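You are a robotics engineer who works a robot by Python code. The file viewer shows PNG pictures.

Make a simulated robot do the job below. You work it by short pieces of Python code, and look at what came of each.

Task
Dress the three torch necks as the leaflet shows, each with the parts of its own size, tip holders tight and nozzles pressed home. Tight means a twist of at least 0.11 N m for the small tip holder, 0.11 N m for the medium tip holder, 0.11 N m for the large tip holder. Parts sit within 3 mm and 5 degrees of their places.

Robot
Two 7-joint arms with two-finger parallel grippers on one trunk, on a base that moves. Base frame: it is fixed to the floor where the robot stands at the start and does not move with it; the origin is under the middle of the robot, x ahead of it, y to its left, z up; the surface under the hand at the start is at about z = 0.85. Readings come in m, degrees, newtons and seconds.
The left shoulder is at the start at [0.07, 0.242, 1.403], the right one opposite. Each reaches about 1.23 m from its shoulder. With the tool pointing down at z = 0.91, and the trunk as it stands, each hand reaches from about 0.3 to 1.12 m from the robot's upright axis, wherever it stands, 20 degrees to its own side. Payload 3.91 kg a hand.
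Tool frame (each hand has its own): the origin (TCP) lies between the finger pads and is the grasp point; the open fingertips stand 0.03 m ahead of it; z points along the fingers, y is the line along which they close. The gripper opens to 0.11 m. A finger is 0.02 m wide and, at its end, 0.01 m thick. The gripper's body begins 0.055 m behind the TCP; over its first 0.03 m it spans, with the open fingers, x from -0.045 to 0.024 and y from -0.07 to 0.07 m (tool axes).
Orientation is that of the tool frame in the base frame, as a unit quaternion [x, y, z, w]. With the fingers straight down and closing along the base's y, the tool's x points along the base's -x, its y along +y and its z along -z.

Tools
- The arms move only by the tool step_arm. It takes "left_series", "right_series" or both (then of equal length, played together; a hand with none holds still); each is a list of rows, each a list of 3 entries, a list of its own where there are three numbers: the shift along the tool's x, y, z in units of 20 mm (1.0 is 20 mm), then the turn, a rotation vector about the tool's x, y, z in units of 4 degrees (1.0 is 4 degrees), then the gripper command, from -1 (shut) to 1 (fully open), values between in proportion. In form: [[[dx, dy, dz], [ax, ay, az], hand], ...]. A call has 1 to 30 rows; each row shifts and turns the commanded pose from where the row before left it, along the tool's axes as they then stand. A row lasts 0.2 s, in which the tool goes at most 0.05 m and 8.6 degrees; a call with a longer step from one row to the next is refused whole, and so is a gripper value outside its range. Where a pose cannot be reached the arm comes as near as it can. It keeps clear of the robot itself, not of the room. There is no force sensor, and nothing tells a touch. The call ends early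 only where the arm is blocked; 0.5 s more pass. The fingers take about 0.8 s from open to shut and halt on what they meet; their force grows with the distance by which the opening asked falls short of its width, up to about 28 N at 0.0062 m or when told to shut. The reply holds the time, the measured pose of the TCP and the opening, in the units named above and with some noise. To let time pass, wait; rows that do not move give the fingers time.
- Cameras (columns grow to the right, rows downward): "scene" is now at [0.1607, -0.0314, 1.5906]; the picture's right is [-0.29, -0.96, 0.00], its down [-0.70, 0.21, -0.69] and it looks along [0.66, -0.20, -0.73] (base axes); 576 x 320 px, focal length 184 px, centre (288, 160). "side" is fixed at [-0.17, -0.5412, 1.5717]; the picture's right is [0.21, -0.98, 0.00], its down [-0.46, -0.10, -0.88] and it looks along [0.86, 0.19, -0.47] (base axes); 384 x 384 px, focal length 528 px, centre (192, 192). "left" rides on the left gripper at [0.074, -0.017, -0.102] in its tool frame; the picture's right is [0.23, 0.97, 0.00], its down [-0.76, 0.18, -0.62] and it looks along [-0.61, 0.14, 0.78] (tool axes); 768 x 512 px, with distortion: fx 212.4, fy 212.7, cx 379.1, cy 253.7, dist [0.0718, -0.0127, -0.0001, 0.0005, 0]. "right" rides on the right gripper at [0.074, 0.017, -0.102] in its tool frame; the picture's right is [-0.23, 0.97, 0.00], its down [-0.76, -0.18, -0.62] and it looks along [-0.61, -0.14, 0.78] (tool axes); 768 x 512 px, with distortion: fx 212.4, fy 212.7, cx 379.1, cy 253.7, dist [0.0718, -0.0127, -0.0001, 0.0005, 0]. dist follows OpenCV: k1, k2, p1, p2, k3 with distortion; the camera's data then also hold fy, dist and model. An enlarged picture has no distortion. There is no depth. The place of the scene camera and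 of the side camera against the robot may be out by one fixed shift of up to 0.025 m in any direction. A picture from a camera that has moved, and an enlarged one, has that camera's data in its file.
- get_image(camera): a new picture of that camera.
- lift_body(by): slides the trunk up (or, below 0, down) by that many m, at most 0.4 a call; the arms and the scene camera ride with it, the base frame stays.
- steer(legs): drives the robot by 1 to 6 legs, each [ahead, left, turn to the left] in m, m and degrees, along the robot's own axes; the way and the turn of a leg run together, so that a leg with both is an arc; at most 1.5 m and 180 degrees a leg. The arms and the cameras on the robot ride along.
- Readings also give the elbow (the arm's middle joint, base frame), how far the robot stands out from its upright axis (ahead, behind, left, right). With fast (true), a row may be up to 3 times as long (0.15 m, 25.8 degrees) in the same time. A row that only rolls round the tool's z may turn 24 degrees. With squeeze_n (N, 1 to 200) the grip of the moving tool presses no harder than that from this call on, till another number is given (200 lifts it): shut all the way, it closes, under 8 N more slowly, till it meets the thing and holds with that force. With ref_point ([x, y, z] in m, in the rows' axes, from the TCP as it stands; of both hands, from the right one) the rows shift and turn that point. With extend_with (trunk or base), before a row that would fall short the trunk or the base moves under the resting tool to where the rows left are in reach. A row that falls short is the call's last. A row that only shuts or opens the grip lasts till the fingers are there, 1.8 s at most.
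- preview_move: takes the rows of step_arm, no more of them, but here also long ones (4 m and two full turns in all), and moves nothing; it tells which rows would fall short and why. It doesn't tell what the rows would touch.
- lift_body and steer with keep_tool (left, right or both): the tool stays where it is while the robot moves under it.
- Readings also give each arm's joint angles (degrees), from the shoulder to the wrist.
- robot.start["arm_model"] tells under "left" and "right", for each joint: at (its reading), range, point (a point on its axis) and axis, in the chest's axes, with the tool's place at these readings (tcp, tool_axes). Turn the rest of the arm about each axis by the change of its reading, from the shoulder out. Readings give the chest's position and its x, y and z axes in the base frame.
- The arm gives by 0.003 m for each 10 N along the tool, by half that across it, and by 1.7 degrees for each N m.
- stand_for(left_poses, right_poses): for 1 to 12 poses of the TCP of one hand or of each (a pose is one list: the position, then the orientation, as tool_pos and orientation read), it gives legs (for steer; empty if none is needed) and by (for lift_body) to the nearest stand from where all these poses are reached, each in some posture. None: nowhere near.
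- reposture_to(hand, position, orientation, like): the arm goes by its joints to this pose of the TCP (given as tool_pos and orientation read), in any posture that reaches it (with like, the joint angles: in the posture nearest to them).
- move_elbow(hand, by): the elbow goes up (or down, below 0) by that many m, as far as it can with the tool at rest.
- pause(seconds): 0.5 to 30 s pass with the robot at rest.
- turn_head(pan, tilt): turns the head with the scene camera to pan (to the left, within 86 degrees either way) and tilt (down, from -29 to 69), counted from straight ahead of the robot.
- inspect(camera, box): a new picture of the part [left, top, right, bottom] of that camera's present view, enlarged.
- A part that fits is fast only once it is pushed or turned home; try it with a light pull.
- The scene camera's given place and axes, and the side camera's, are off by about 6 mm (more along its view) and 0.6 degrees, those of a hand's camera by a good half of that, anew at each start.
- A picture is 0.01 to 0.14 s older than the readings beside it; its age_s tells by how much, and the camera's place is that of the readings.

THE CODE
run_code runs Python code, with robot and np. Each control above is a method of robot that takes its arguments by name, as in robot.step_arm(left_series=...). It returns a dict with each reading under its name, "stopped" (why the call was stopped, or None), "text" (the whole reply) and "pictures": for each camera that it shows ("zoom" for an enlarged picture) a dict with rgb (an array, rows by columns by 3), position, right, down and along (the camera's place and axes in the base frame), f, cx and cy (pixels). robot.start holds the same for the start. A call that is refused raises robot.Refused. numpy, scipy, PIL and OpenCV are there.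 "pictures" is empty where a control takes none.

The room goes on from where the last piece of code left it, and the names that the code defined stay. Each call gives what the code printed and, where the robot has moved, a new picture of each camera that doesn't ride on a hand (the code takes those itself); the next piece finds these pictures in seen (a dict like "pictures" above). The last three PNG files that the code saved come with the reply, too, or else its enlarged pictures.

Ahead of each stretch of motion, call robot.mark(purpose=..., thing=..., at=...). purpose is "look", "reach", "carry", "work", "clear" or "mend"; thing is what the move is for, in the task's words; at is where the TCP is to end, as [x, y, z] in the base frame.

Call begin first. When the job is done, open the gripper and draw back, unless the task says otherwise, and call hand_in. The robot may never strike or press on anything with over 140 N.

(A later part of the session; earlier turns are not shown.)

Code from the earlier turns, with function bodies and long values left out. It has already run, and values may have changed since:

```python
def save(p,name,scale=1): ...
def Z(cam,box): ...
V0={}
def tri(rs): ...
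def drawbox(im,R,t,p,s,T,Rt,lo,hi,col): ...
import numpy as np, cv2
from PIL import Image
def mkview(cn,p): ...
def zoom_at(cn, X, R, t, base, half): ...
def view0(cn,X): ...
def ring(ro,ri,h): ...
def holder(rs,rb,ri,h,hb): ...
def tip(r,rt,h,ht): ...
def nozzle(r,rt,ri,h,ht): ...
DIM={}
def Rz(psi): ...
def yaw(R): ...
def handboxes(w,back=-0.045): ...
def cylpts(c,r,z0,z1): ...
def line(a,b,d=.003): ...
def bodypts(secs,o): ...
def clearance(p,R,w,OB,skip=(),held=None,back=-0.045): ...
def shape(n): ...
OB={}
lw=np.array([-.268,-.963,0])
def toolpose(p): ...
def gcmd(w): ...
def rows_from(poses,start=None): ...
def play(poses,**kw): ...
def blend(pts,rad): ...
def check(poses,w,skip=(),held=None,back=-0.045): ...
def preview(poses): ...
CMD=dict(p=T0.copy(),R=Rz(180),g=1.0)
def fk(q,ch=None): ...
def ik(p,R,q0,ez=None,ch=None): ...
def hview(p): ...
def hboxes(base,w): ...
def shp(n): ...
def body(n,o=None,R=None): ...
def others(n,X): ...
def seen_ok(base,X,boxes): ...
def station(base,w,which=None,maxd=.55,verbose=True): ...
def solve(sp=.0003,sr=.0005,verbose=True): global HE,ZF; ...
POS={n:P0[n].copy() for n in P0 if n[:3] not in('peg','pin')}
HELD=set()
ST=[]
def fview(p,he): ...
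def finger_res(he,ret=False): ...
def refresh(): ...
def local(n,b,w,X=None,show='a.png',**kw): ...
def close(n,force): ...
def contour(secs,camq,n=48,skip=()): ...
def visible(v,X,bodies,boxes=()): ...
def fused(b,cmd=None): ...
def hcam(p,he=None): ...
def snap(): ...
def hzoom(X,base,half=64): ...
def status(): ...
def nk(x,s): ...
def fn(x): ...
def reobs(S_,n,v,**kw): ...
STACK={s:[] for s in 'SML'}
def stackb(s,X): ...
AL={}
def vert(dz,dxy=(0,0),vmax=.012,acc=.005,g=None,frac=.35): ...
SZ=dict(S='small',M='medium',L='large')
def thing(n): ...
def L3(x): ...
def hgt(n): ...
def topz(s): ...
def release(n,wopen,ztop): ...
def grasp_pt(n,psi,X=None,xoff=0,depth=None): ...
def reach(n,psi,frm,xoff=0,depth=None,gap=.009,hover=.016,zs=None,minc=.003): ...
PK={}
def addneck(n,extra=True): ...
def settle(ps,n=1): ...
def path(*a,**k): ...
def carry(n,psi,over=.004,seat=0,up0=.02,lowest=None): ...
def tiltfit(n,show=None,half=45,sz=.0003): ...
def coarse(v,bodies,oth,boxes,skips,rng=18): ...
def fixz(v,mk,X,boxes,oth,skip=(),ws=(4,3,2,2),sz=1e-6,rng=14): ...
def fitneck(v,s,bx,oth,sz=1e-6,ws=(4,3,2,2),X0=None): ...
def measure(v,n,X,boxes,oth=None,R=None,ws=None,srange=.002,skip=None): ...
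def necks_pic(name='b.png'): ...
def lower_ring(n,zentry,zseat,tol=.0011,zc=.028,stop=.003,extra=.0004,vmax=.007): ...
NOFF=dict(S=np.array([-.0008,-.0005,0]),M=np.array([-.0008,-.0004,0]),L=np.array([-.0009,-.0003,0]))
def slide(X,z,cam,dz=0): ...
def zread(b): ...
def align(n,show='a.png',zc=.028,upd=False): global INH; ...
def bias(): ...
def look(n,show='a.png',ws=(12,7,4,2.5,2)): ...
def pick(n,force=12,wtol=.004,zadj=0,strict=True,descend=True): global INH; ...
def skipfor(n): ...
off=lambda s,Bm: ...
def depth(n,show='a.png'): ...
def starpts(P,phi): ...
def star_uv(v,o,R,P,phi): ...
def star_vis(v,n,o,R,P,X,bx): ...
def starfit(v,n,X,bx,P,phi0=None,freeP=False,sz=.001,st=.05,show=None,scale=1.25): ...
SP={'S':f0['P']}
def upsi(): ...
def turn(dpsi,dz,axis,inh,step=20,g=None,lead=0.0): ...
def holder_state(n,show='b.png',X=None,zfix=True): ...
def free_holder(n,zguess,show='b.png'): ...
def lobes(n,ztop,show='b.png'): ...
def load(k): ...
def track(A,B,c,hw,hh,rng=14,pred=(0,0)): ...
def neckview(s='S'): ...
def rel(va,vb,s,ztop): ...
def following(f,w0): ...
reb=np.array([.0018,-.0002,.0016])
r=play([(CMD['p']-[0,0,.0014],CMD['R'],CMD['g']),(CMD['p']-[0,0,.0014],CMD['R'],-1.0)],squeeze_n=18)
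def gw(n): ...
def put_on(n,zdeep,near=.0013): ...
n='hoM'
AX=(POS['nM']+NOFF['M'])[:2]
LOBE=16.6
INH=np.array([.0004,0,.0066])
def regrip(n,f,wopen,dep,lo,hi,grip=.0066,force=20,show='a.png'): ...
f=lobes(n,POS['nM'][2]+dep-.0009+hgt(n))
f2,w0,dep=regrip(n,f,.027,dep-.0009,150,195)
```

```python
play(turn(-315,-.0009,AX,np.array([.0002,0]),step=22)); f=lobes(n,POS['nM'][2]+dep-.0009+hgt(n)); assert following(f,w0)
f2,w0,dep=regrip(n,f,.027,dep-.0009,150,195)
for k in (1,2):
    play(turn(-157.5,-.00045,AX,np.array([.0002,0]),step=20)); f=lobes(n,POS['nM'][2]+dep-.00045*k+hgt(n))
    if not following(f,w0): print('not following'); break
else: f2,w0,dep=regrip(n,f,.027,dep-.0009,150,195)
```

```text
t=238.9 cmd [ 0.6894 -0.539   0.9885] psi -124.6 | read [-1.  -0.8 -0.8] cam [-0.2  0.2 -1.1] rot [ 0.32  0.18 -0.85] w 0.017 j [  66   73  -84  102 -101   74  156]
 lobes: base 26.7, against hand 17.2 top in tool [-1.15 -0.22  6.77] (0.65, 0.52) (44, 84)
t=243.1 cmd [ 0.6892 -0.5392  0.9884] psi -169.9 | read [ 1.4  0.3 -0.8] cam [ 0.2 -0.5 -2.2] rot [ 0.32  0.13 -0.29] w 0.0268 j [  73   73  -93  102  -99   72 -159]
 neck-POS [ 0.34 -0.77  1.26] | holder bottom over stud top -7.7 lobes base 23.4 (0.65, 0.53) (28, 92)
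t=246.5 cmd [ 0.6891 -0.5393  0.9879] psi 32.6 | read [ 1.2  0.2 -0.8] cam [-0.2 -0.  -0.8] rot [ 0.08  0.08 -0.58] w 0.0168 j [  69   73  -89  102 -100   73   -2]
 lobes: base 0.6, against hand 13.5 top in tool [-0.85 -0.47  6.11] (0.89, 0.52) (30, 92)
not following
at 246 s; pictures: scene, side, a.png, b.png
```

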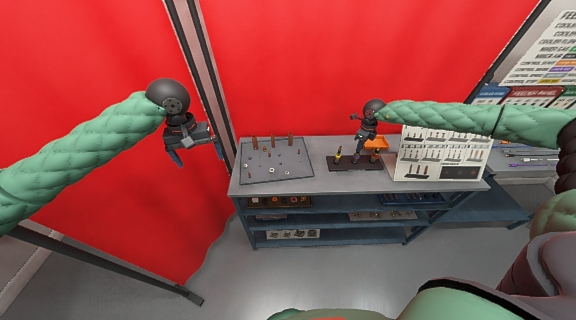

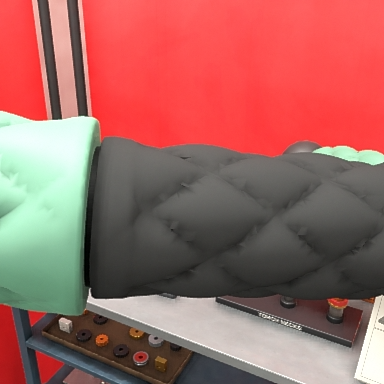

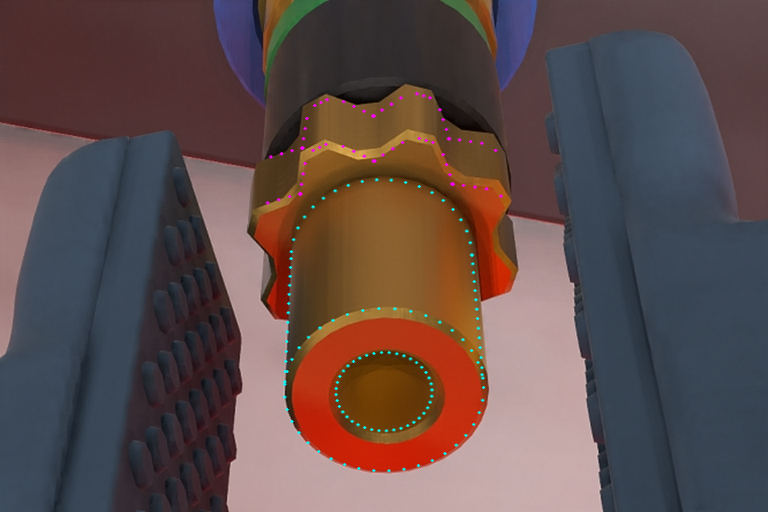

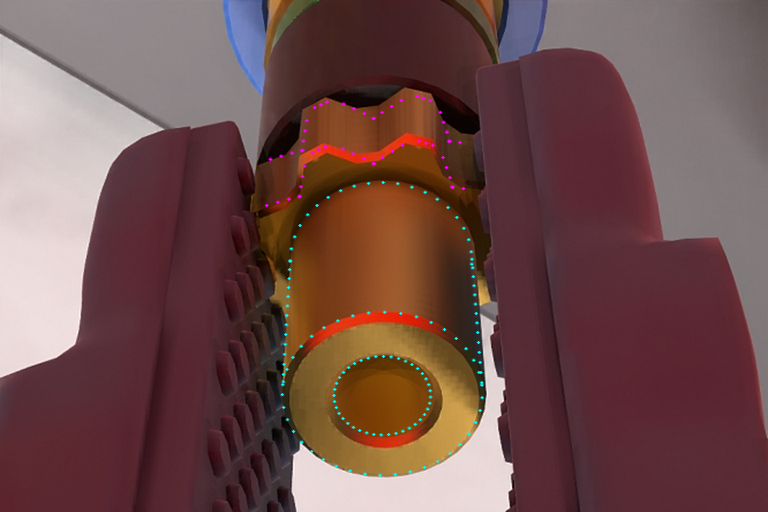

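```python
_starfit=starfit
def starfit(v,n,X,bx,P,sz=1e-6,st=.003,show=None,scale=1,**k):
    if k.get('freeP'): return _starfit(v,n,X,bx,P,sz=sz,st=st,show=show,scale=scale,**k)
    best=None
    for dz in (0,.0015,-.0015,.003):
        X1=slide(X,X[2]+dz,v.t,0); X1,_=fixz(v,lambda o:body(n,o),X1,bx,[],skipfor(n),ws=(4,2))
        f=_starfit(v,n,X1,bx,P,sz=1e-6,st=.002); sc=f['n'][0]/(f['med'][0]+.5)
        if best is None or sc>best[0]: best=(sc,f)
    f=best[1]; return _starfit(v,n,f['o'],bx,P,phi0=f['phi'],sz=.0007,st=.002,show=show,scale=scale)
f=lobes(n,POS['nM'][2]+dep-.00045+hgt(n)); print(following(f,w0))
```

```text
t=246.5 cmd [ 0.6891 -0.5393  0.9879] psi 32.6 | read [ 1.2  0.2 -0.8] cam [-0.2 -0.  -0.8] rot [ 0.08  0.08 -0.58] w 0.0168 j [  69   73  -89  102 -100   73   -2]
 lobes: base 4.3, against hand 17.3 top in tool [ 0.52 -0.05  4.03] (0.29, 0.56) (48, 106)
True
at 246 s; pictures: b.png
```

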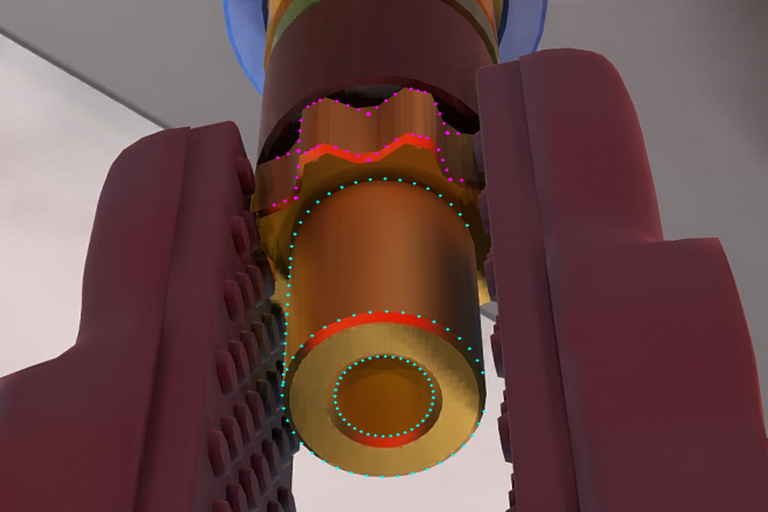

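```python
play(turn(-157.5,-.0002,AX,np.array([.0002,0]),step=20)); f=lobes(n,POS['nM'][2]+dep+.001+hgt(n)); assert following(f,w0)
f2,w0,dep=regrip(n,f,.027,dep-.0009,150,195,grip=.0084)
for k,a in enumerate((112.5,101.25,101.25)):
    play(turn(-a,-.0003,AX,np.array([.0002,0]),step=16)); f=lobes(n,CMD['p'][2]-.007)
    if not following(f,w0): print('not following'); break
```

```text
t=248.8 cmd [ 0.6894 -0.539   0.9877] psi -124.9 | read [ 1.2  0.2 -1. ] cam [ 1.3  1.7 -2.5] rot [-0.12  0.09 -0.39] w 0.0168 j [  63   73  -81  102 -102   75  156]
 lobes: base 27.3, against hand 17.5 top in tool [0.59 0.06 4.07] (0.22, 0.59) (47, 103)
t=253.3 cmd [ 0.6892 -0.5392  0.9898] psi -169.3 | read [-0.7  0.5 -2. ] cam [ 1.2  0.7 -3.1] rot [ 0.1   0.18 -0.13] w 0.0267 j [  71   73  -91  102 -100   72 -160]
 neck-POS [ 0.67 -0.28  1.75] | holder bottom over stud top -8.9 lobes base 27.1 (0.22, 0.5) (58, 122)
t=256.2 cmd [ 0.6892 -0.5394  0.9895] psi 78.2 | read [ 0.8 -0.6 -1.2] cam [-0.8  0.1 -2.3] rot [ 0.22  0.21 -0.59] w 0.0169 j [  69   73  -88  102 -100   73  -47]
 lobes: base 4.6, against hand 17.0 top in tool [ 0.93 -0.06  5.83] (0.39, 0.47) (54, 110)
t=258.5 cmd [ 0.6891 -0.5391  0.9892] psi -23.1 | read [ 1.2 -0.5 -0.9] cam [ 1.1  0.3 -1.7] rot [ 0.07  0.07 -0.17] w 0.0176 j [  66   73  -85  102 -101   74   54]
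 lobes: base 9.6, against hand 32.8 top in tool [0.03 0.   6.07] (0.36, 0.57) (46, 124)
not following
at 259 s; pictures: scene, side, a.png, b.png
```

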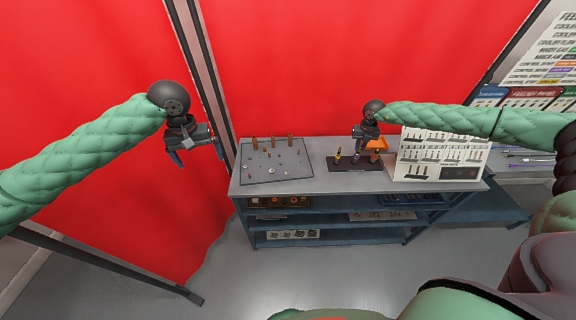

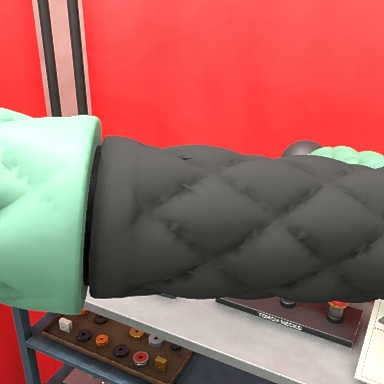

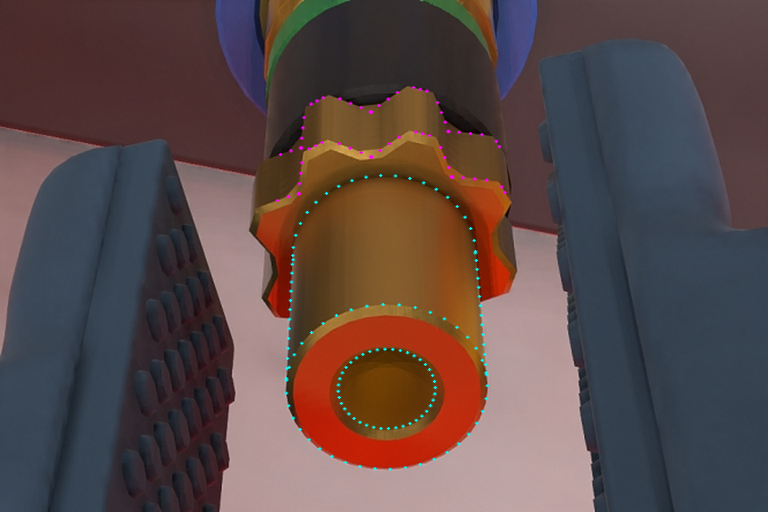

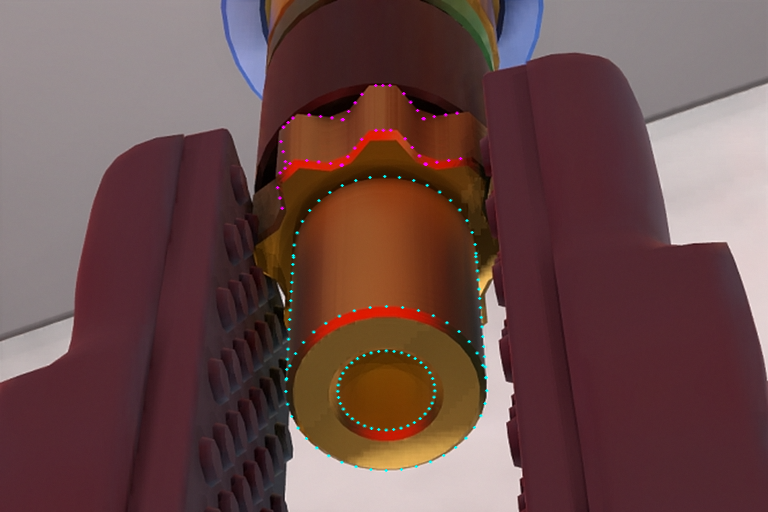

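```python
play(turn(-28,0,AX,np.array([.0,0]),step=6),squeeze_n=200); f=lobes(n,CMD['p'][2]-.0065)
```

```text
t=260.2 cmd [ 0.6892 -0.5392  0.9892] psi -51.1 | read [ 1.3 -0.8 -0.9] cam [ 0.7  0.4 -1.5] rot [ 0.01 -0.   -0.3 ] w 0.0166 j [  66   73  -85  102 -101   74   82]
 lobes: base 9.3, against hand 15.7 top in tool [-0.36  0.04  6.17] (0.38, 0.47) (59, 100)
at 260 s; pictures: scene, side, b.png
```

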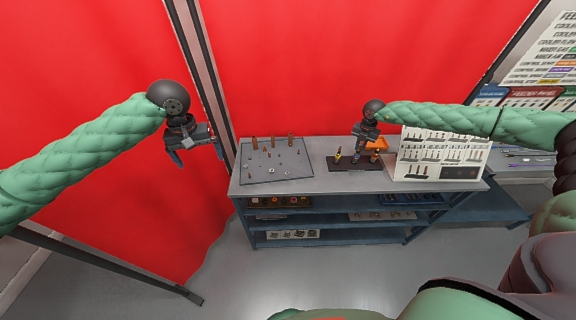

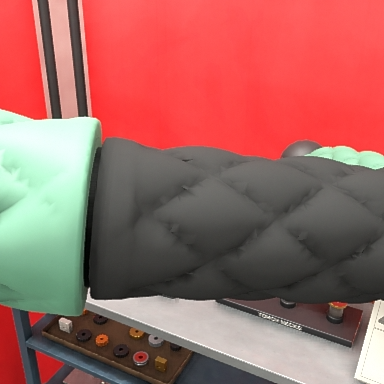

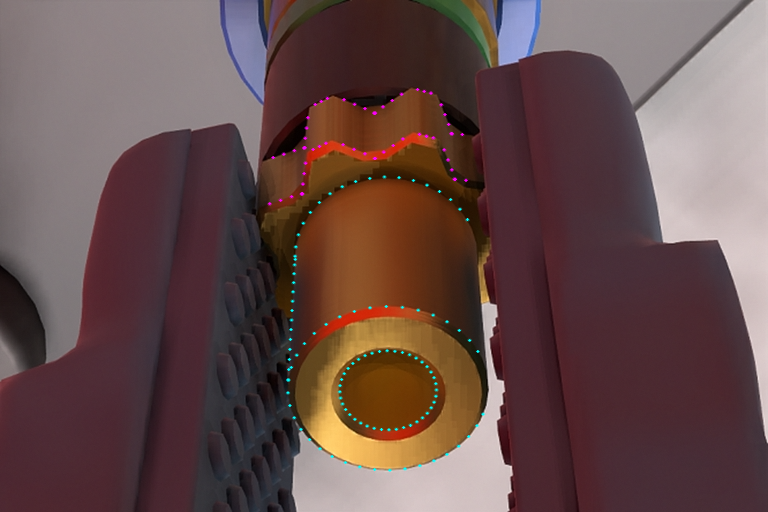

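```python
play(turn(-16,0,AX,np.array([.0,0]),step=5)); f=lobes(n,CMD['p'][2]-.0065,show=None)
release('hoM',.027,POS['nM'][2]-.010+hgt('hoM')); b=status()
```

```text
t=261.6 cmd [ 0.6892 -0.5392  0.9892] psi -67.1 | read [ 0.1 -0.4 -1.4] cam [-0.5 -0.5 -2.6] rot [0.23 0.35 0.39] w 0.0169 j [  65   73  -84  102 -101   74   97]
 lobes: base 3.8, against hand 25.5 top in tool [-0.43  0.03  6.38] (0.34, 0.61) (49, 104)
t=262.1 cmd [ 0.6892 -0.5392  0.9892] psi -67.1 | read [ 0.5 -0.2 -1.4] cam [ 1.   1.2 -1. ] rot [ 0.23 -0.14 -0.22] w 0.0271 j [  65   73  -84  102 -101   74   98]
at 262 s; pictures: scene, side, 790_zoom.png
```

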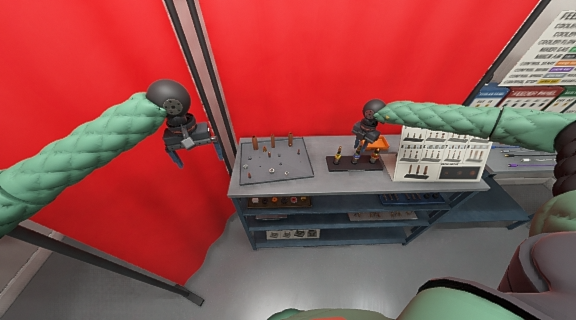

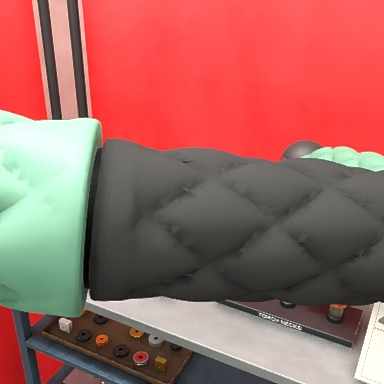

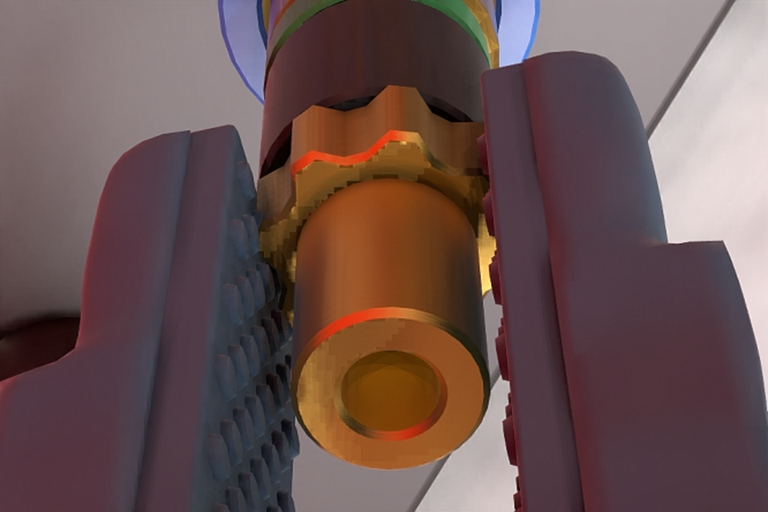

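```python
p=Z('scene',[345,100,395,150]); v=mkview('scene',p); T,R=toolpose(b)
im=cv2.resize(p['rgb'],None,fx=2.2,fy=2.2,interpolation=cv2.INTER_CUBIC); im=(255*(im/255)**.7).astype('uint8')
drawbox(im,v.R,v.t,p,2.2,T,R,(-.024,-.056,-.11),(.024,.056,-.055),(255,255,0)); drawbox(im,v.R,v.t,p,2.2,T,R,(-.045,-.03,-.11),(-.024,.03,-.07),(0,255,255))
Image.fromarray(im).save('a.png')
# leaflet edge: planes through two cameras
def plane(v,a,b_): o,d1=v.ray(a); _,d2=v.ray(b_); n_=np.cross(d1,d2); return o,n_/np.linalg.norm(n_)
pl=dict(V0['R_leaf']); pl['position']=ST[0]['base']['position']; vr=hview(pl); vs=mkview('scene',V0['S_all'])
TLn=tri([vr.ray(np.array([563,704])/1.5),vs.ray(np.array([1017,233])/2.5)]); BLn=tri([vr.ray(np.array([773,169])/1.5),vs.ray(np.array([975,484])/2.5)])
print(TLn,BLn)
u=(TLn-BLn); 
for z in (1.03,1.05,1.07,1.09,1.11): q=BLn+u*(z-BLn[2])/u[2]; dq=(q-POS['nL'])[:2]; print(z,'dist',round(np.linalg.norm(dq),4),'azimuth',round(np.degrees(np.arctan2(dq[1],dq[0]))))
```

```text
[ 0.6755 -0.7086  1.1151] [ 0.5294 -0.6643  0.8599]
1.03 dist 0.0737 azimuth -121
1.05 dist 0.0718 azimuth -111
1.07 dist 0.0718 azimuth -102
1.09 dist 0.0738 azimuth -93
1.11 dist 0.0776 azimuth -84
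at 262 s; pictures: a.png
```

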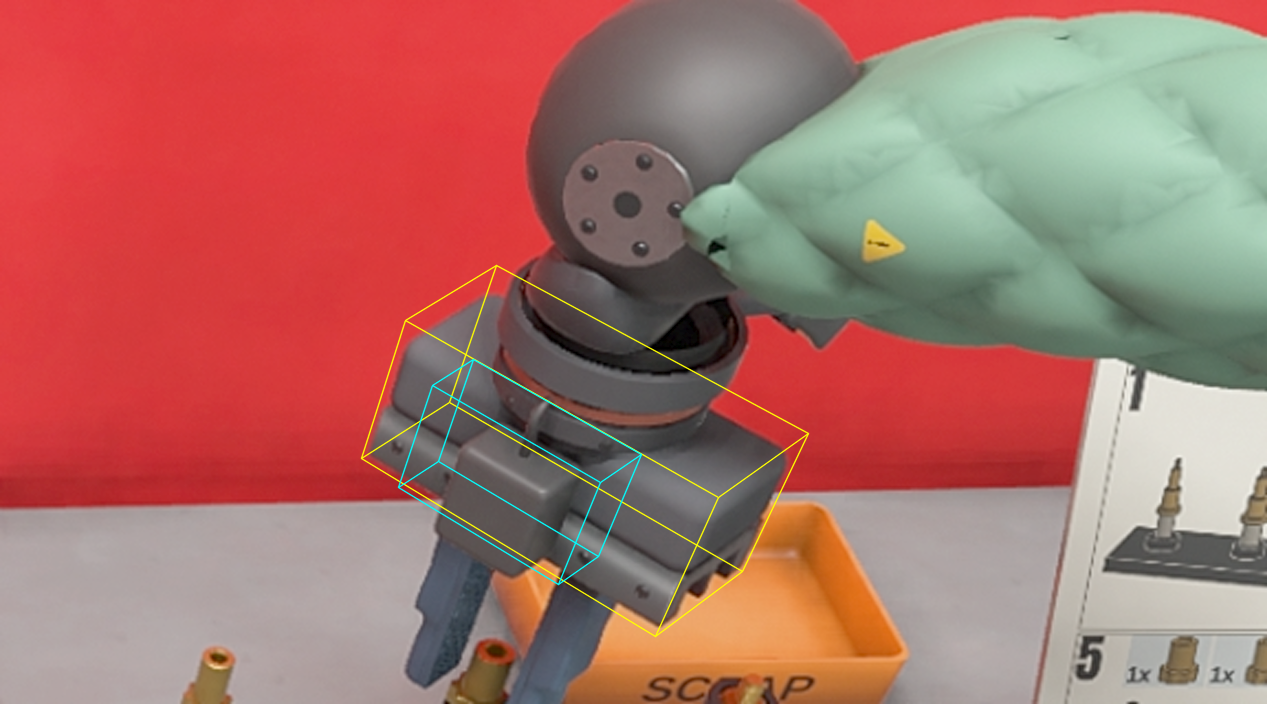

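```python
def handboxes(w,back=-0.045):
    B=[]
    for s in (1,-1):
        a,b=sorted([s*w/2,s*(w/2+.011)]); B.append(((-.0105,a,.002),(.0105,b,.03)))
        a,b=sorted([s*w/2,s*(w/2+.016)]); B.append(((-.012,a,-.056),(.012,b,.002)))
    B+=[((-.024,-.056,-.125),(.024,.056,-.055)),((.058,-.003,-.13),(.1,.04,-.086)),((-.036,-.036,-.24),(.036,.036,-.125)),((-.045,-.021,-.1),(-.024,.021,-.055))]
    return [(np.array(a),np.array(b)) for a,b in B]
OB['leaf']=np.vstack([line(BLn+[0,.002,0]+lw*t,TLn+[0,.003,.003]+lw*t,.004) for t in (0,.01,.02,.03,.045,.06,.1,.15,.2,.3,.4)])
def rebase(k=.8):
    b=snap(); e=.5*((np.array(CMD['r']['right_tool_pos'])-CMD['p'])+(b['raw']-b['position'])); CMD['p']=CMD['p']+k*e; print(' rebased by',np.round(k*e*1e3,1))
CMD['p']=CMD['p']+[.0003,0,-.0011]
for s in 'SML': NOFF[s]=np.array([0.0,-.0004,0])
def gw(n): return 2*DIM[n][0]*1e-3
for n_ in ('noS','noM','noL'): POS[n_][2]=.9437
refresh()
print([(a,clearance(grasp_pt('hoL',a),Rz(a),gw('hoL')+.010,OB,skip=('hoL',))[:2]) for a in range(70,135,10)])
print([(a,clearance(np.r_[POS['nL'][:2],.994],Rz(a),.028,{'leaf':OB['leaf']})) for a in (185,180,170,150,0,-20,-35,-45)])
def reach(n,psi,frm,xoff=0,depth=None,gap=.009,hover=.016,zs=None,minc=.003,w=None):
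    gp=grasp_pt(n,psi,None,xoff,depth); hv=np.r_[gp[:2],POS[n][2]+.03+hover]; w=gw(n)+gap if w is None else w
    up0=max(topz(frm)+.03+.004-CMD['p'][2],0.002); z0=max(CMD['p'][2]+up0+.015,zs or 0); cand=[]
    for z in z0+np.arange(0,.07,.01):
        for up1 in (.012,.04,.065):
            if z-hv[2]<up1+.008: continue
            ps=path(hv,psi,zs=z,up0=up0,up1=up1,g1=gcmd(w)); k=[i for i,q in enumerate(ps) if q[0][2]>=CMD['p'][2]+up0-1e-4][0]
            ps=[(p,R,g if i>k else CMD['g']) for i,(p,R,g) in enumerate(ps)]
            sv=dict(CMD); CMD['p'],CMD['R']=ps[k][:2]; c=check(ps[k+1:],w); CMD.update(sv); cand.append((c,z,up1,ps))
            if c[0]>.011: break
        if cand and cand[-1][0][0]>.011: break
    top=max(a[0][0] for a in cand); c,z,up1,ps=[a for a in cand if a[0][0]>=min(.011,top-.001)][0]
    c0=check(ps,None); pv=preview(ps); cg=clearance(gp,Rz(psi),w,OB,skip=(n,'sock'+n[-1]) if n[:2]=='ti' else (n,))
    print('reach',n,'rows',len(ps),'zs %.3f'%z,up1,'clear',c,c0,'at grasp',cg,pv)
    assert c[0]>.006 and c0[0]>minc and 'every row' in pv and cg[0]>.002
    robot.mark(purpose='reach',thing=thing(n),at=L3(gp)); play(ps); PK.update(n=n,psi=psi,xoff=xoff,depth=depth)
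    return look(n)
b=reach('hoL',100,'M',hover=.016,gap=.011,minc=.002)
v=hzoom(POS['hoL']-[0,0,.012],b,46)
f0=starfit(v,'hoL',PK['Y'],hboxes(b,.0277),[12.4,9.8,6,21,25,7.1],freeP=True,sz=1e-6,st=1e-6,show='a.png',scale=1.25); print(f0); SP['L']=f0['P']
```

```text
[(70, (np.float64(0.0046), 'noS')), (80, (np.float64(0.0046), 'noS')), (90, (np.float64(0.0046), 'noS')), (100, (np.float64(0.0046), 'noS')), (110, (np.float64(0.0046), 'noL')), (120, (np.float64(0.0046), 'noL')), (130, (np.float64(0.0046), 'noL'))]
[(185, (np.float64(0.008), 'leaf', 4)), (180, (np.float64(0.0084), 'leaf', 4)), (170, (np.float64(0.0115), 'leaf', 4)), (150, (np.float64(0.0089), 'leaf', 4)), (0, (np.float64(0.0084), 'leaf', 4)), (-20, (np.float64(0.0116), 'leaf', 4)), (-35, (np.float64(0.0082), 'leaf', 4)), (-45, (np.float64(0.0054), 'leaf', 5))]
reach hoL rows 28 zs 1.029 0.012 clear (np.float64(0.012), 'hoM', 0, 0) (np.float64(0.0035), 'hoM', 0, 0) at grasp (np.float64(0.0046), 'noS', 7) every row is in reach
t=268.7 cmd [ 0.928  -0.1091  0.9248] psi 100.0 | read [ 0.2 -0.2 -0.4] cam [-0.4 -0.5 -0.4] rot [-0.3   0.   -0.42] w 0.0271 j [  73   24  -92   68 -102   76  -54]
  hoL seen-POS [-2.89 -0.43  0.38] free z 0.51 in tool [ 0.3  -2.88 45.62] {'n': 99, 'med': 0.37, 'inl': 0.77}
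{'o': array([ 0.9251, -0.1095,  0.8792]), 'R': array([[ 1.,  0.,  0.],
       [ 0.,  1., -0.],
       [-0.,  0.,  1.]]), 'phi': np.float64(23.36171760914542), 'P': array([12.4457, 10.1769,  5.7526, 24.1205, 24.7871,  6.9772]), 'tilt': array([0., 0.]), 'n': (55, 91), 'med': (0.12, 0.42)}
at 269 s; pictures: scene, side, a.png
```

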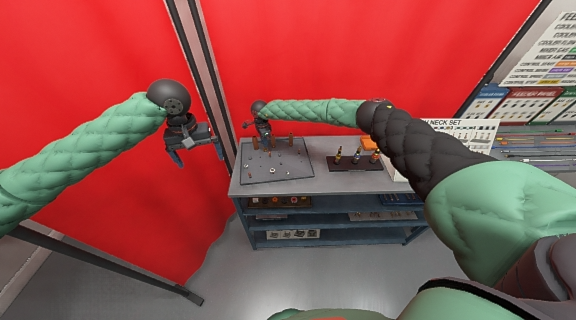

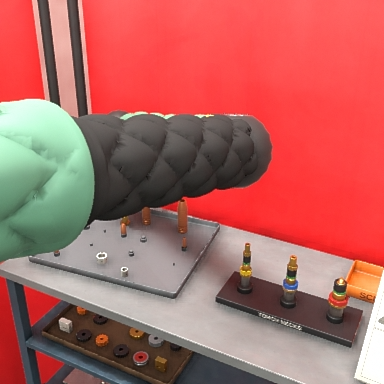

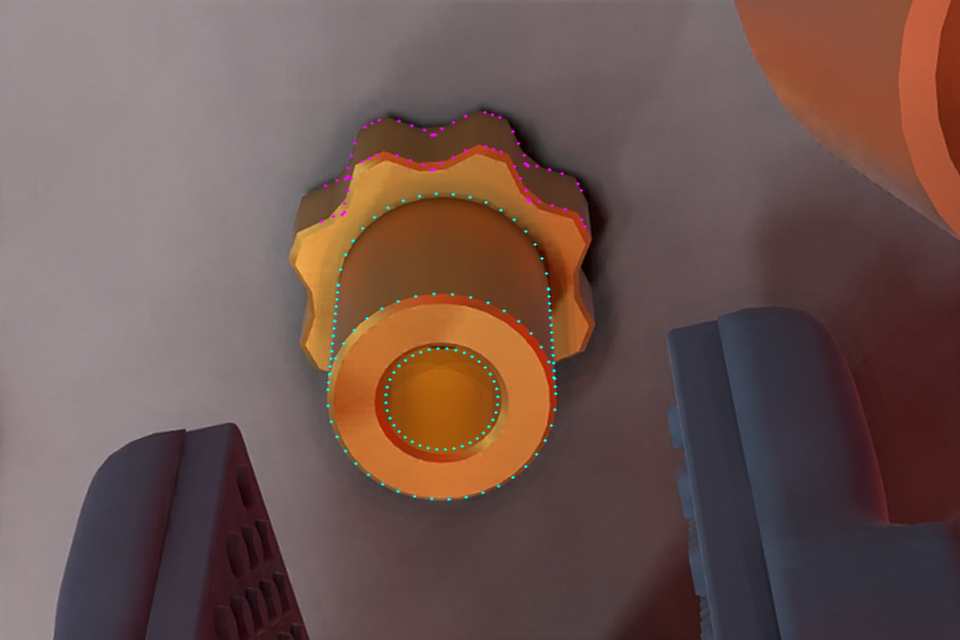

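```python
def carry(n,psi,over=.004,seat=0,up0=.02,lowest=None):
    s=n[-1]; R=Rz(psi); hh=hgt(n) if lowest is None else lowest; tgt=np.r_[(POS['n'+s]+NOFF[s])[:2],topz(s)+over+hh]-R@INH
    held=(max(max(a[2],a[3]) for a in shp(n))*1e-3+abs(INH[0]),INH[2]+hh); w=gw(n); cand=[]
    for z in tgt[2]+np.arange(.014,.07,.008):
        ps=path(tgt,psi,zs=z,up0=up0,up1=.004)
        k=[i for i,q in enumerate(ps) if q[0][2]>=CMD['p'][2]+up0-1e-4][0]
        sv=dict(CMD); CMD['p'],CMD['R']=ps[k][:2]
        c=check(ps[k+1:],w,skip=['n'+s]+STACK[s],held=held); c2=check(ps[k+1:],w,held=held); CMD.update(sv); cand.append((c,c2,z,ps))
        if c[0]>.011 and c2[0]>over*.7: break
    cand=[a for a in cand if a[1][0]>over*.7]; top=max(a[0][0] for a in cand); c,c2,z,ps=[a for a in cand if a[0][0]>=min(.011,top-.001)][0]
    pv=preview(ps); print('carry',n,'rows',len(ps),'zs %.3f'%z,c,c2,pv); assert c[0]>.006 and 'every row' in pv
    robot.mark(purpose='carry',thing=thing(n)+' onto the '+SZ[s]+' neck',at=L3(tgt+[0,0,seat-topz(s)-over if seat else 0]))
    play(ps); status()
bx=hboxes(b,.0271); v=hzoom(POS['noL']-[0,0,.03],b,100); Y,info=measure(v,'noL',POS['noL']-[.0025,0,.001],bx); print('noL',np.round((Y-POS['noL'])*1e3,1),info)
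POS['noL']=POS['noL']+[-.0025,0,0]; POS['hoL']=np.r_[PK['Y'][:2],.8792]; refresh(); PK['depth']=14.8
print(clearance(grasp_pt('hoL',100,depth=14.8),Rz(100),.0277,OB,skip=('hoL',)))
pick('hoL',force=20)
carry('hoL',178,over=.0035,seat=POS['nL'][2]-.009,up0=.075); d=align('hoL',upd=True); f=holder_state('hoL')
```

```text
noL [-3.2 -0.4 -1.4] {'n': 210, 'med': 0.24, 'inl': 0.78, 'dr': 0.2}
(np.float64(0.0057), 'noS', 7)
t=269.8 cmd [ 0.9251 -0.1095  0.8944] psi 100.0 | read [-0.7 -1.2 -1.9] cam [ 0.3 -0.3  0.6] rot [-0.28  0.1  -0.43] w 0.0271 j [  71   23  -93   66 -103   74  -54]
  hoL seen-POS [0.21 0.51 0.79] free z 1.2 in tool [ 0.53  0.33 14.37] {'n': 95, 'med': 0.29, 'inl': 0.79}
closed: w 0.0152 expected 0.0167 t 270.8
 in hand [ 0.53  0.   14.37]
carry hoL rows 21 zs 1.030 (np.float64(0.0101), 'leaf', 4, 15) (np.float64(0.0035), 'nL', 8, 15) every row is in reach
t=276.1 cmd [ 0.665  -0.6309  1.0081] psi 178.0 | read [-2.  -0.6  0.4] cam [-1.2  0.8  0.2] rot [ 0.04  0.23 -0.43] w 0.0152 j [  76   79  -95  100  -96   72 -156]
 part in tool [ 1.2   0.2  14.08] free [ 1.52  0.19 13.64] {'n': 52, 'med': 0.56, 'inl': 0.71} 
 neck-POS [ 0.78 -0.09 -0.32] free z -0.38 read -0.32 {'n': 112, 'med': 0.43, 'inl': 0.79}
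 OFFSET [1.49 0.06] (tool) [-1.48  0.12] bottom over stud top 4.1
 lobes: base 14.4, against hand 16.8 top in tool [ 0.63  0.1  14.94] tilt [-0.1 -0. ] (0.39, 0.49) (38, 42)
at 276 s; pictures: scene, side, a.png, b.png
```

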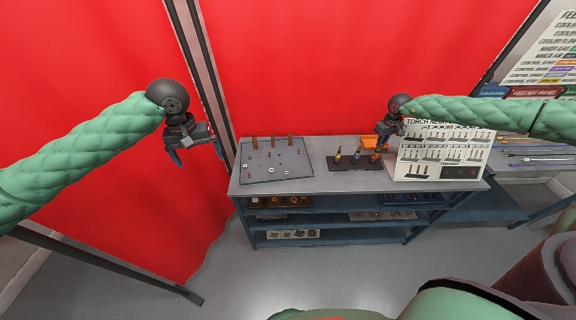

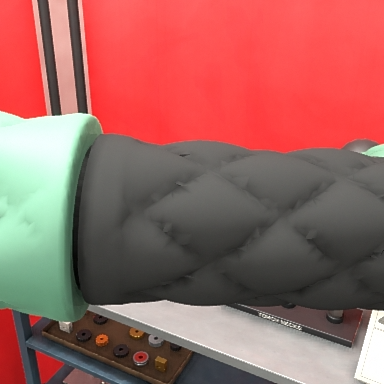

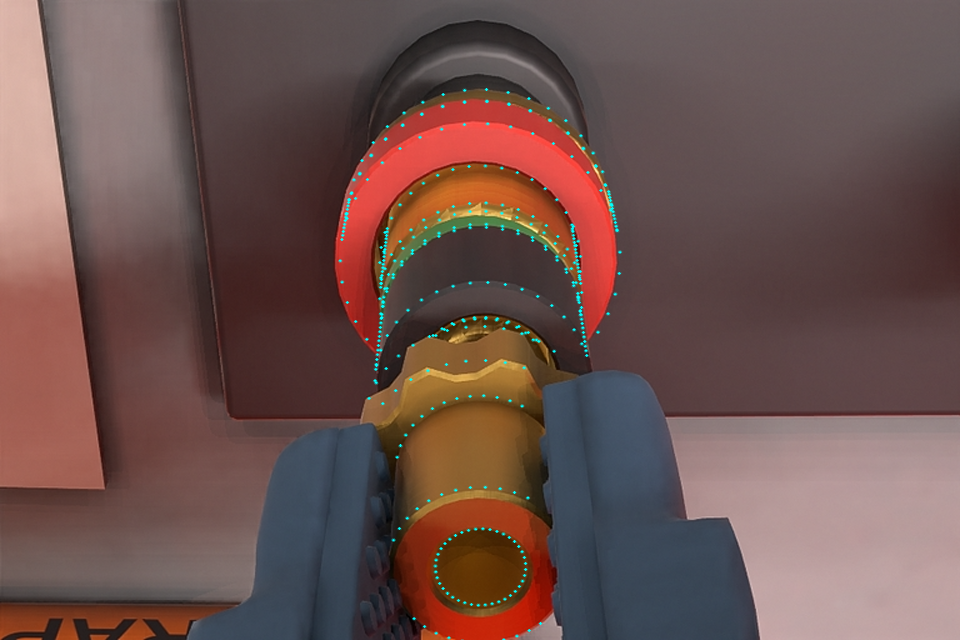

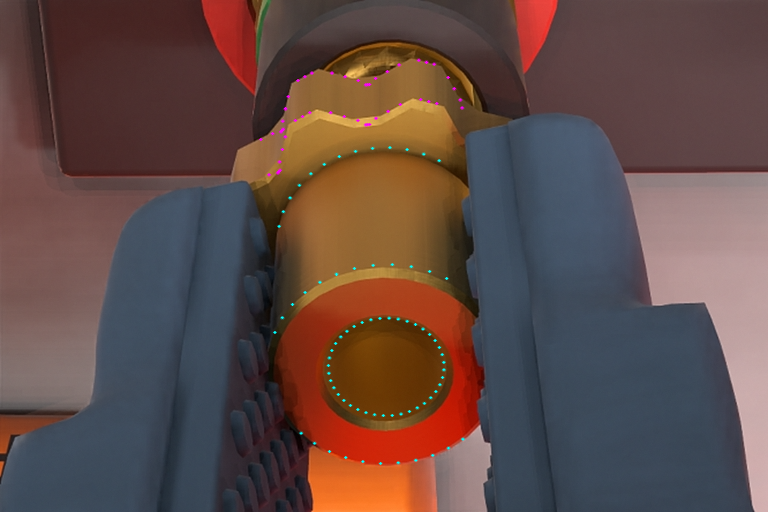

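```python
INH=np.array([.0007,.0001,.0148]); d=align('hoL',show=None)
put_on('hoL',-.0058); depth('hoL'); f=holder_state('hoL')
p=Z('scene',[360,90,440,170]); save(p,'c.png',1.5)
```

```text
part in tool [ 0.74  0.1  14.8 ] free [ 1.44  0.16 13.76] {'n': 55, 'med': 0.56, 'inl': 0.62} 
 neck-POS [ 0.78 -0.1  -0.31] free z -0.36 read -0.32 {'n': 111, 'med': 0.44, 'inl': 0.79}
 OFFSET [1.05 0.18] (tool) [-1.04  0.23] bottom over stud top 3.4
t=276.8 cmd [ 0.6659 -0.6308  1.0062] psi 178.0 | read [-0.7 -0.2 -0.3] cam [ 0.2  0.8 -0.5] rot [-0.01  0.14 -0.51] w 0.0152 j [  76   79  -95  100  -96   72 -156]
 part in tool [ 0.75  0.1  14.8 ] free [ 1.59  0.18 13.54] {'n': 54, 'med': 0.71, 'inl': 0.57} 
 neck-POS [ 1.01 -0.43  0.04] free z -0.13 read 0.39 {'n': 111, 'med': 0.39, 'inl': 0.81}
 OFFSET [ 0.36 -0.27] (tool) [-0.37 -0.25] bottom over stud top 1.1
go [ 0.2672 -0.1352]
t=278.0 cmd [ 0.6662 -0.6309  0.9991] psi 178.0 | read [-1.3  0.5  2.6] cam [-1.2 -0.5  2.2] rot [ 0.13  0.   -0.58] w 0.0152 j [  75   79  -95   99  -96   71 -156]
 part in tool [ 0.88  0.23 14.8 ] free [ 1.21  0.28 14.31] {'n': 53, 'med': 0.95, 'inl': 0.53} 
 neck-POS [ 1.33 -0.37 -1.9 ] free z -1.98 read -2.39 {'n': 100, 'med': 0.36, 'inl': 0.83}
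 OFFSET [ 0.5  -0.24] (tool) [-0.51 -0.22] bottom over stud top -4.0
 coaxial depth -5.2, commanded -5.9
 lobes: base 13.9, against hand 16.5 top in tool [ 0.46 -0.01 15.32] tilt [0.  0.1] (0.09, 0.44) (35, 34)
at 278 s; pictures: scene, side, a.png, b.png, c.png
```

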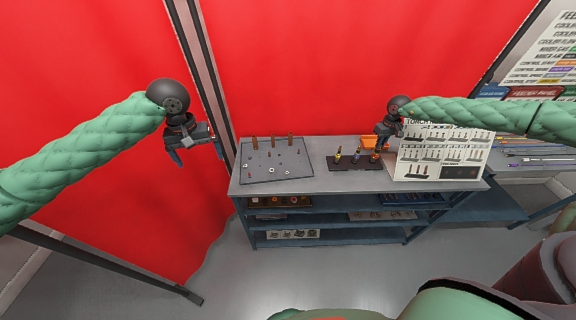

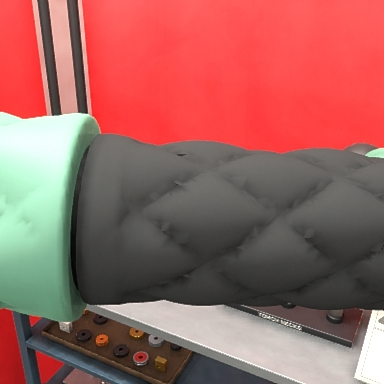

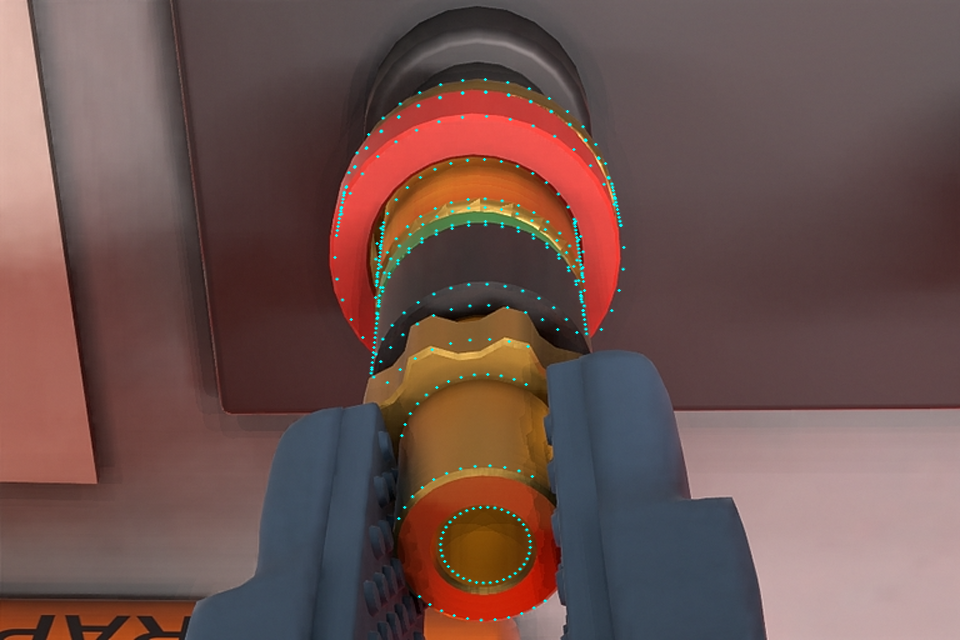

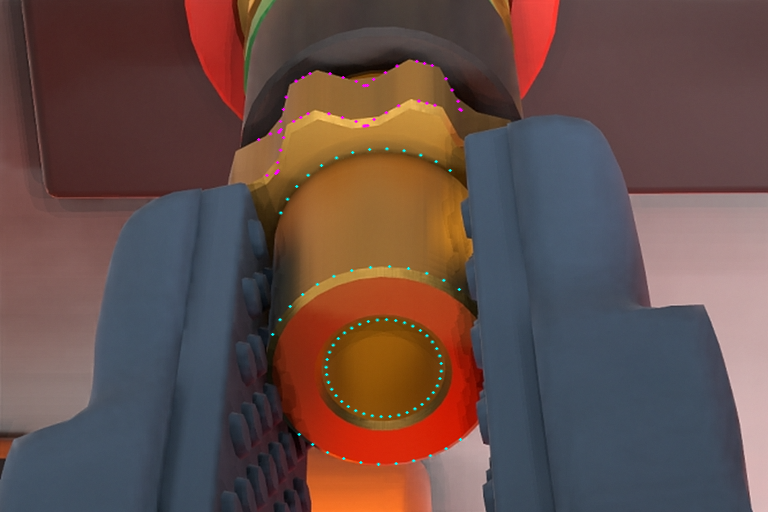

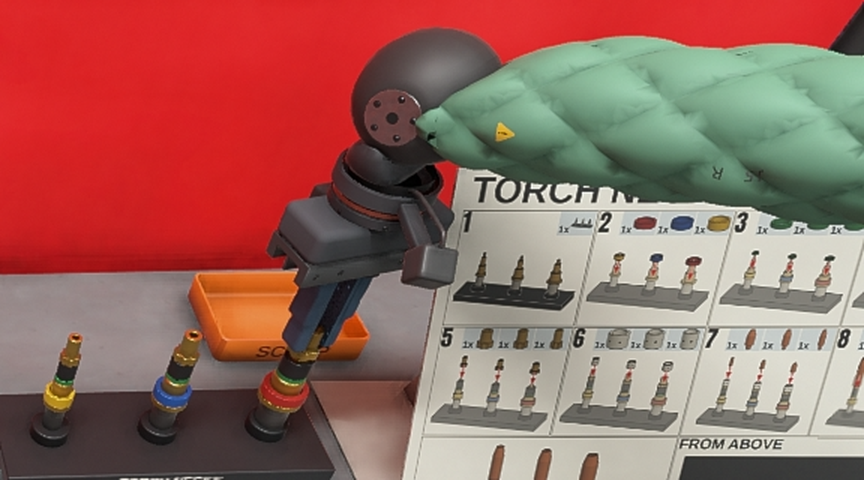

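```python
robot.mark(purpose='work',thing='large tip holder, screwed tight',at=L3(CMD['p']+[0,0,-.004]))
n='hoL'; AX=(POS['nL']+[.001,-.0004,0])[:2]; LOBE=16.6
print([clearance(np.r_[AX,.996],Rz(a),.023,{'leaf':OB['leaf']}) for a in (-33,)], min(np.linalg.norm(np.maximum(0,np.maximum(handboxes(.02)[5][0]-q,q-handboxes(.02)[5][1])),axis=1).min() for q in [(OB['leaf']-np.r_[AX,.996])@Rz(-33)]))
def regripL(dep,psi=180,show='a.png',force=20):
    play([(CMD['p'],CMD['R'],gcmd(.023))]); zt=POS['nL'][2]+dep+hgt(n)
    play(turn(psi-upsi(),zt+.0153+ZC[0]-CMD['p'][2],AX,np.zeros(2),step=23)); f2=free_holder(n,zt,show=show)
    ZC[0]=.5*ZC[0]+.5*(f2['N'][2]-POS['nL'][2])
    r=play([(CMD['p'],CMD['R'],-1.0)],squeeze_n=force); return f2,r['right_gripper_width'],(f2['ztop']-hgt(n)-f2['N'][2])
ZC=[0.0]
play(turn(-211,-.0002,AX,np.array([.0005,0]),step=22)); f=lobes(n,CMD['p'][2]-.0135); assert following(f,.0152)
f2,w0,dep=regripL(-.0055)
play(turn(-213,-.0008,AX,np.array([.0002,0]),step=22)); f=lobes(n,CMD['p'][2]-.015); print(following(f,w0))
```

```text
[(np.float64(0.0083), 'leaf', 4)] 0.019412417849241446
t=280.9 cmd [ 0.6651 -0.6306  0.9989] psi -33.0 | read [-0.7 -0.1  1.5] cam [-0.8  1.2  2.6] rot [ 0.23  0.1  -0.31] w 0.0152 j [ 74  79 -94  99 -96  71  55]
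 lobes: base 28.9, against hand 17.2 top in tool [ 0.72  0.03 14.48] (0.2, 0.24) (36, 34)
t=284.5 cmd [ 0.6655 -0.6309  1.    ] psi 180.0 | read [-1.7  0.7 -0.7] cam [-1.9  1.1 -2. ] rot [ 0.07 -0.23  0.  ] w 0.0231 j [  73   79  -93   99  -97   70 -158]
 neck-POS [2.16 0.12 1.29] | holder bottom over stud top -5.6 lobes base 28.9 (0.23, 0.26) (46, 84)
t=288.1 cmd [ 0.6653 -0.6308  0.9992] psi -33.0 | read [-0.7 -0.5 -0.4] cam [ 0.1  0.6 -1.1] rot [ 0.17 -0.16 -0.46] w 0.015 j [ 71  79 -91 100 -97  71  55]
 lobes: base 31.1, against hand 19.6 top in tool [ 0.52  0.   13.91] (0.2, 0.27) (35, 35)
False
at 288 s; pictures: scene, side, a.png, b.png
```

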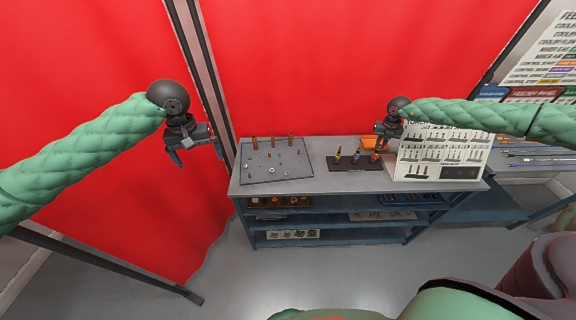

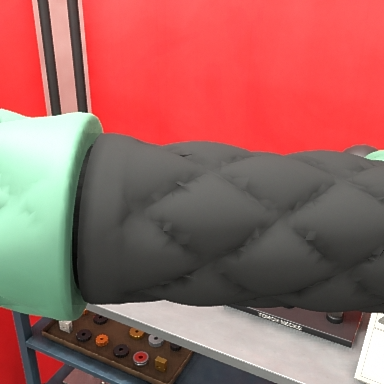

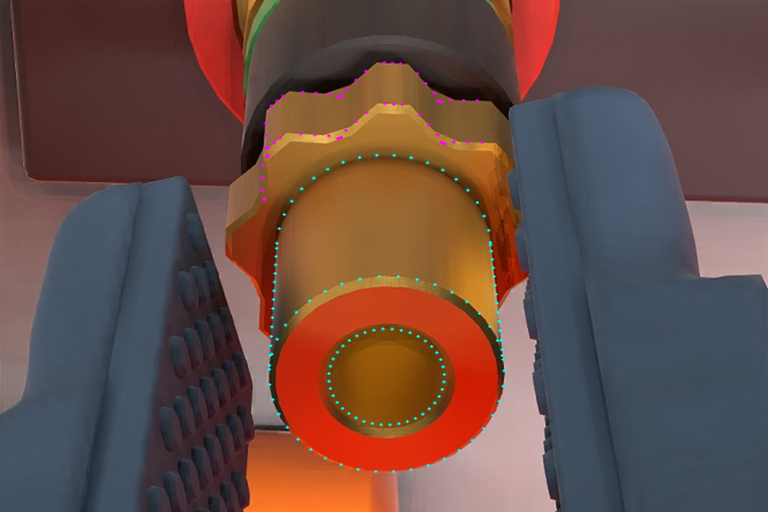

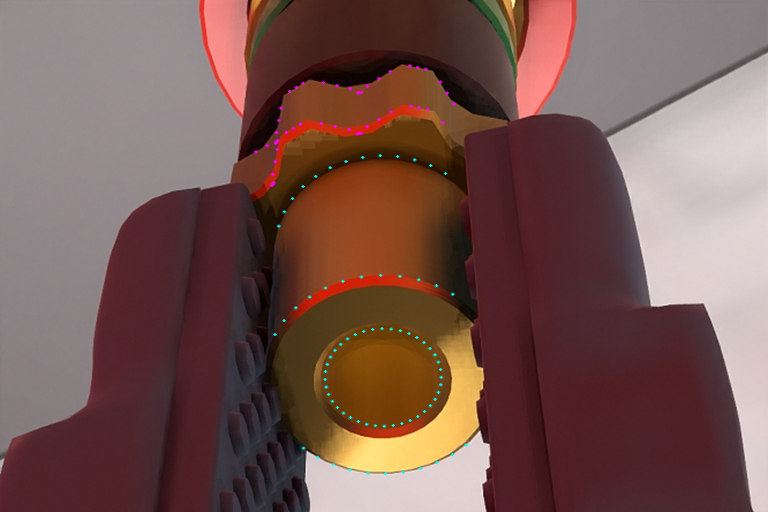

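```python
def following(f,w0): 
    a=(f['phi']-yaw(toolpose(snap())[1]))%45; return abs(a-18)<4 and abs(CMD['r']['right_gripper_width']-w0)<.0004
AX=(POS['nL']+[.0012,-.0003,0])[:2]
for k in range(4):
    f2,w0,dep=regripL(dep-.0008)
    play(turn(-213,-.0008,AX,np.array([.0002,0]),step=22)); f=lobes(n,CMD['p'][2]-.0145)
    if not following(f,w0): print('not following'); break
```

```text
t=291.5 cmd [ 0.6657 -0.6308  0.9997] psi 180.0 | read [-1.5  0.9 -1.6] cam [-0.4  0.4 -0.9] rot [0.22 0.06 0.16] w 0.023 j [  76   79  -96   99  -96   71 -159]
 neck-POS [ 1.28 -0.34  1.1 ] | holder bottom over stud top -6.3 lobes base 31.2 (0.21, 0.34) (48, 82)
t=295.1 cmd [ 0.6655 -0.6307  0.9989] psi -33.0 | read [-1.   0.2 -0.4] cam [-0.3  0.4 -0.9] rot [ 0.11  0.07 -0.52] w 0.0156 j [ 71  79 -91  99 -97  71  55]
 lobes: base 40.6, against hand 29.1 top in tool [-0.05  0.03 14.12] (0.39, 0.29) (37, 40)
not following
at 295 s; pictures: scene, side, a.png, b.png
```

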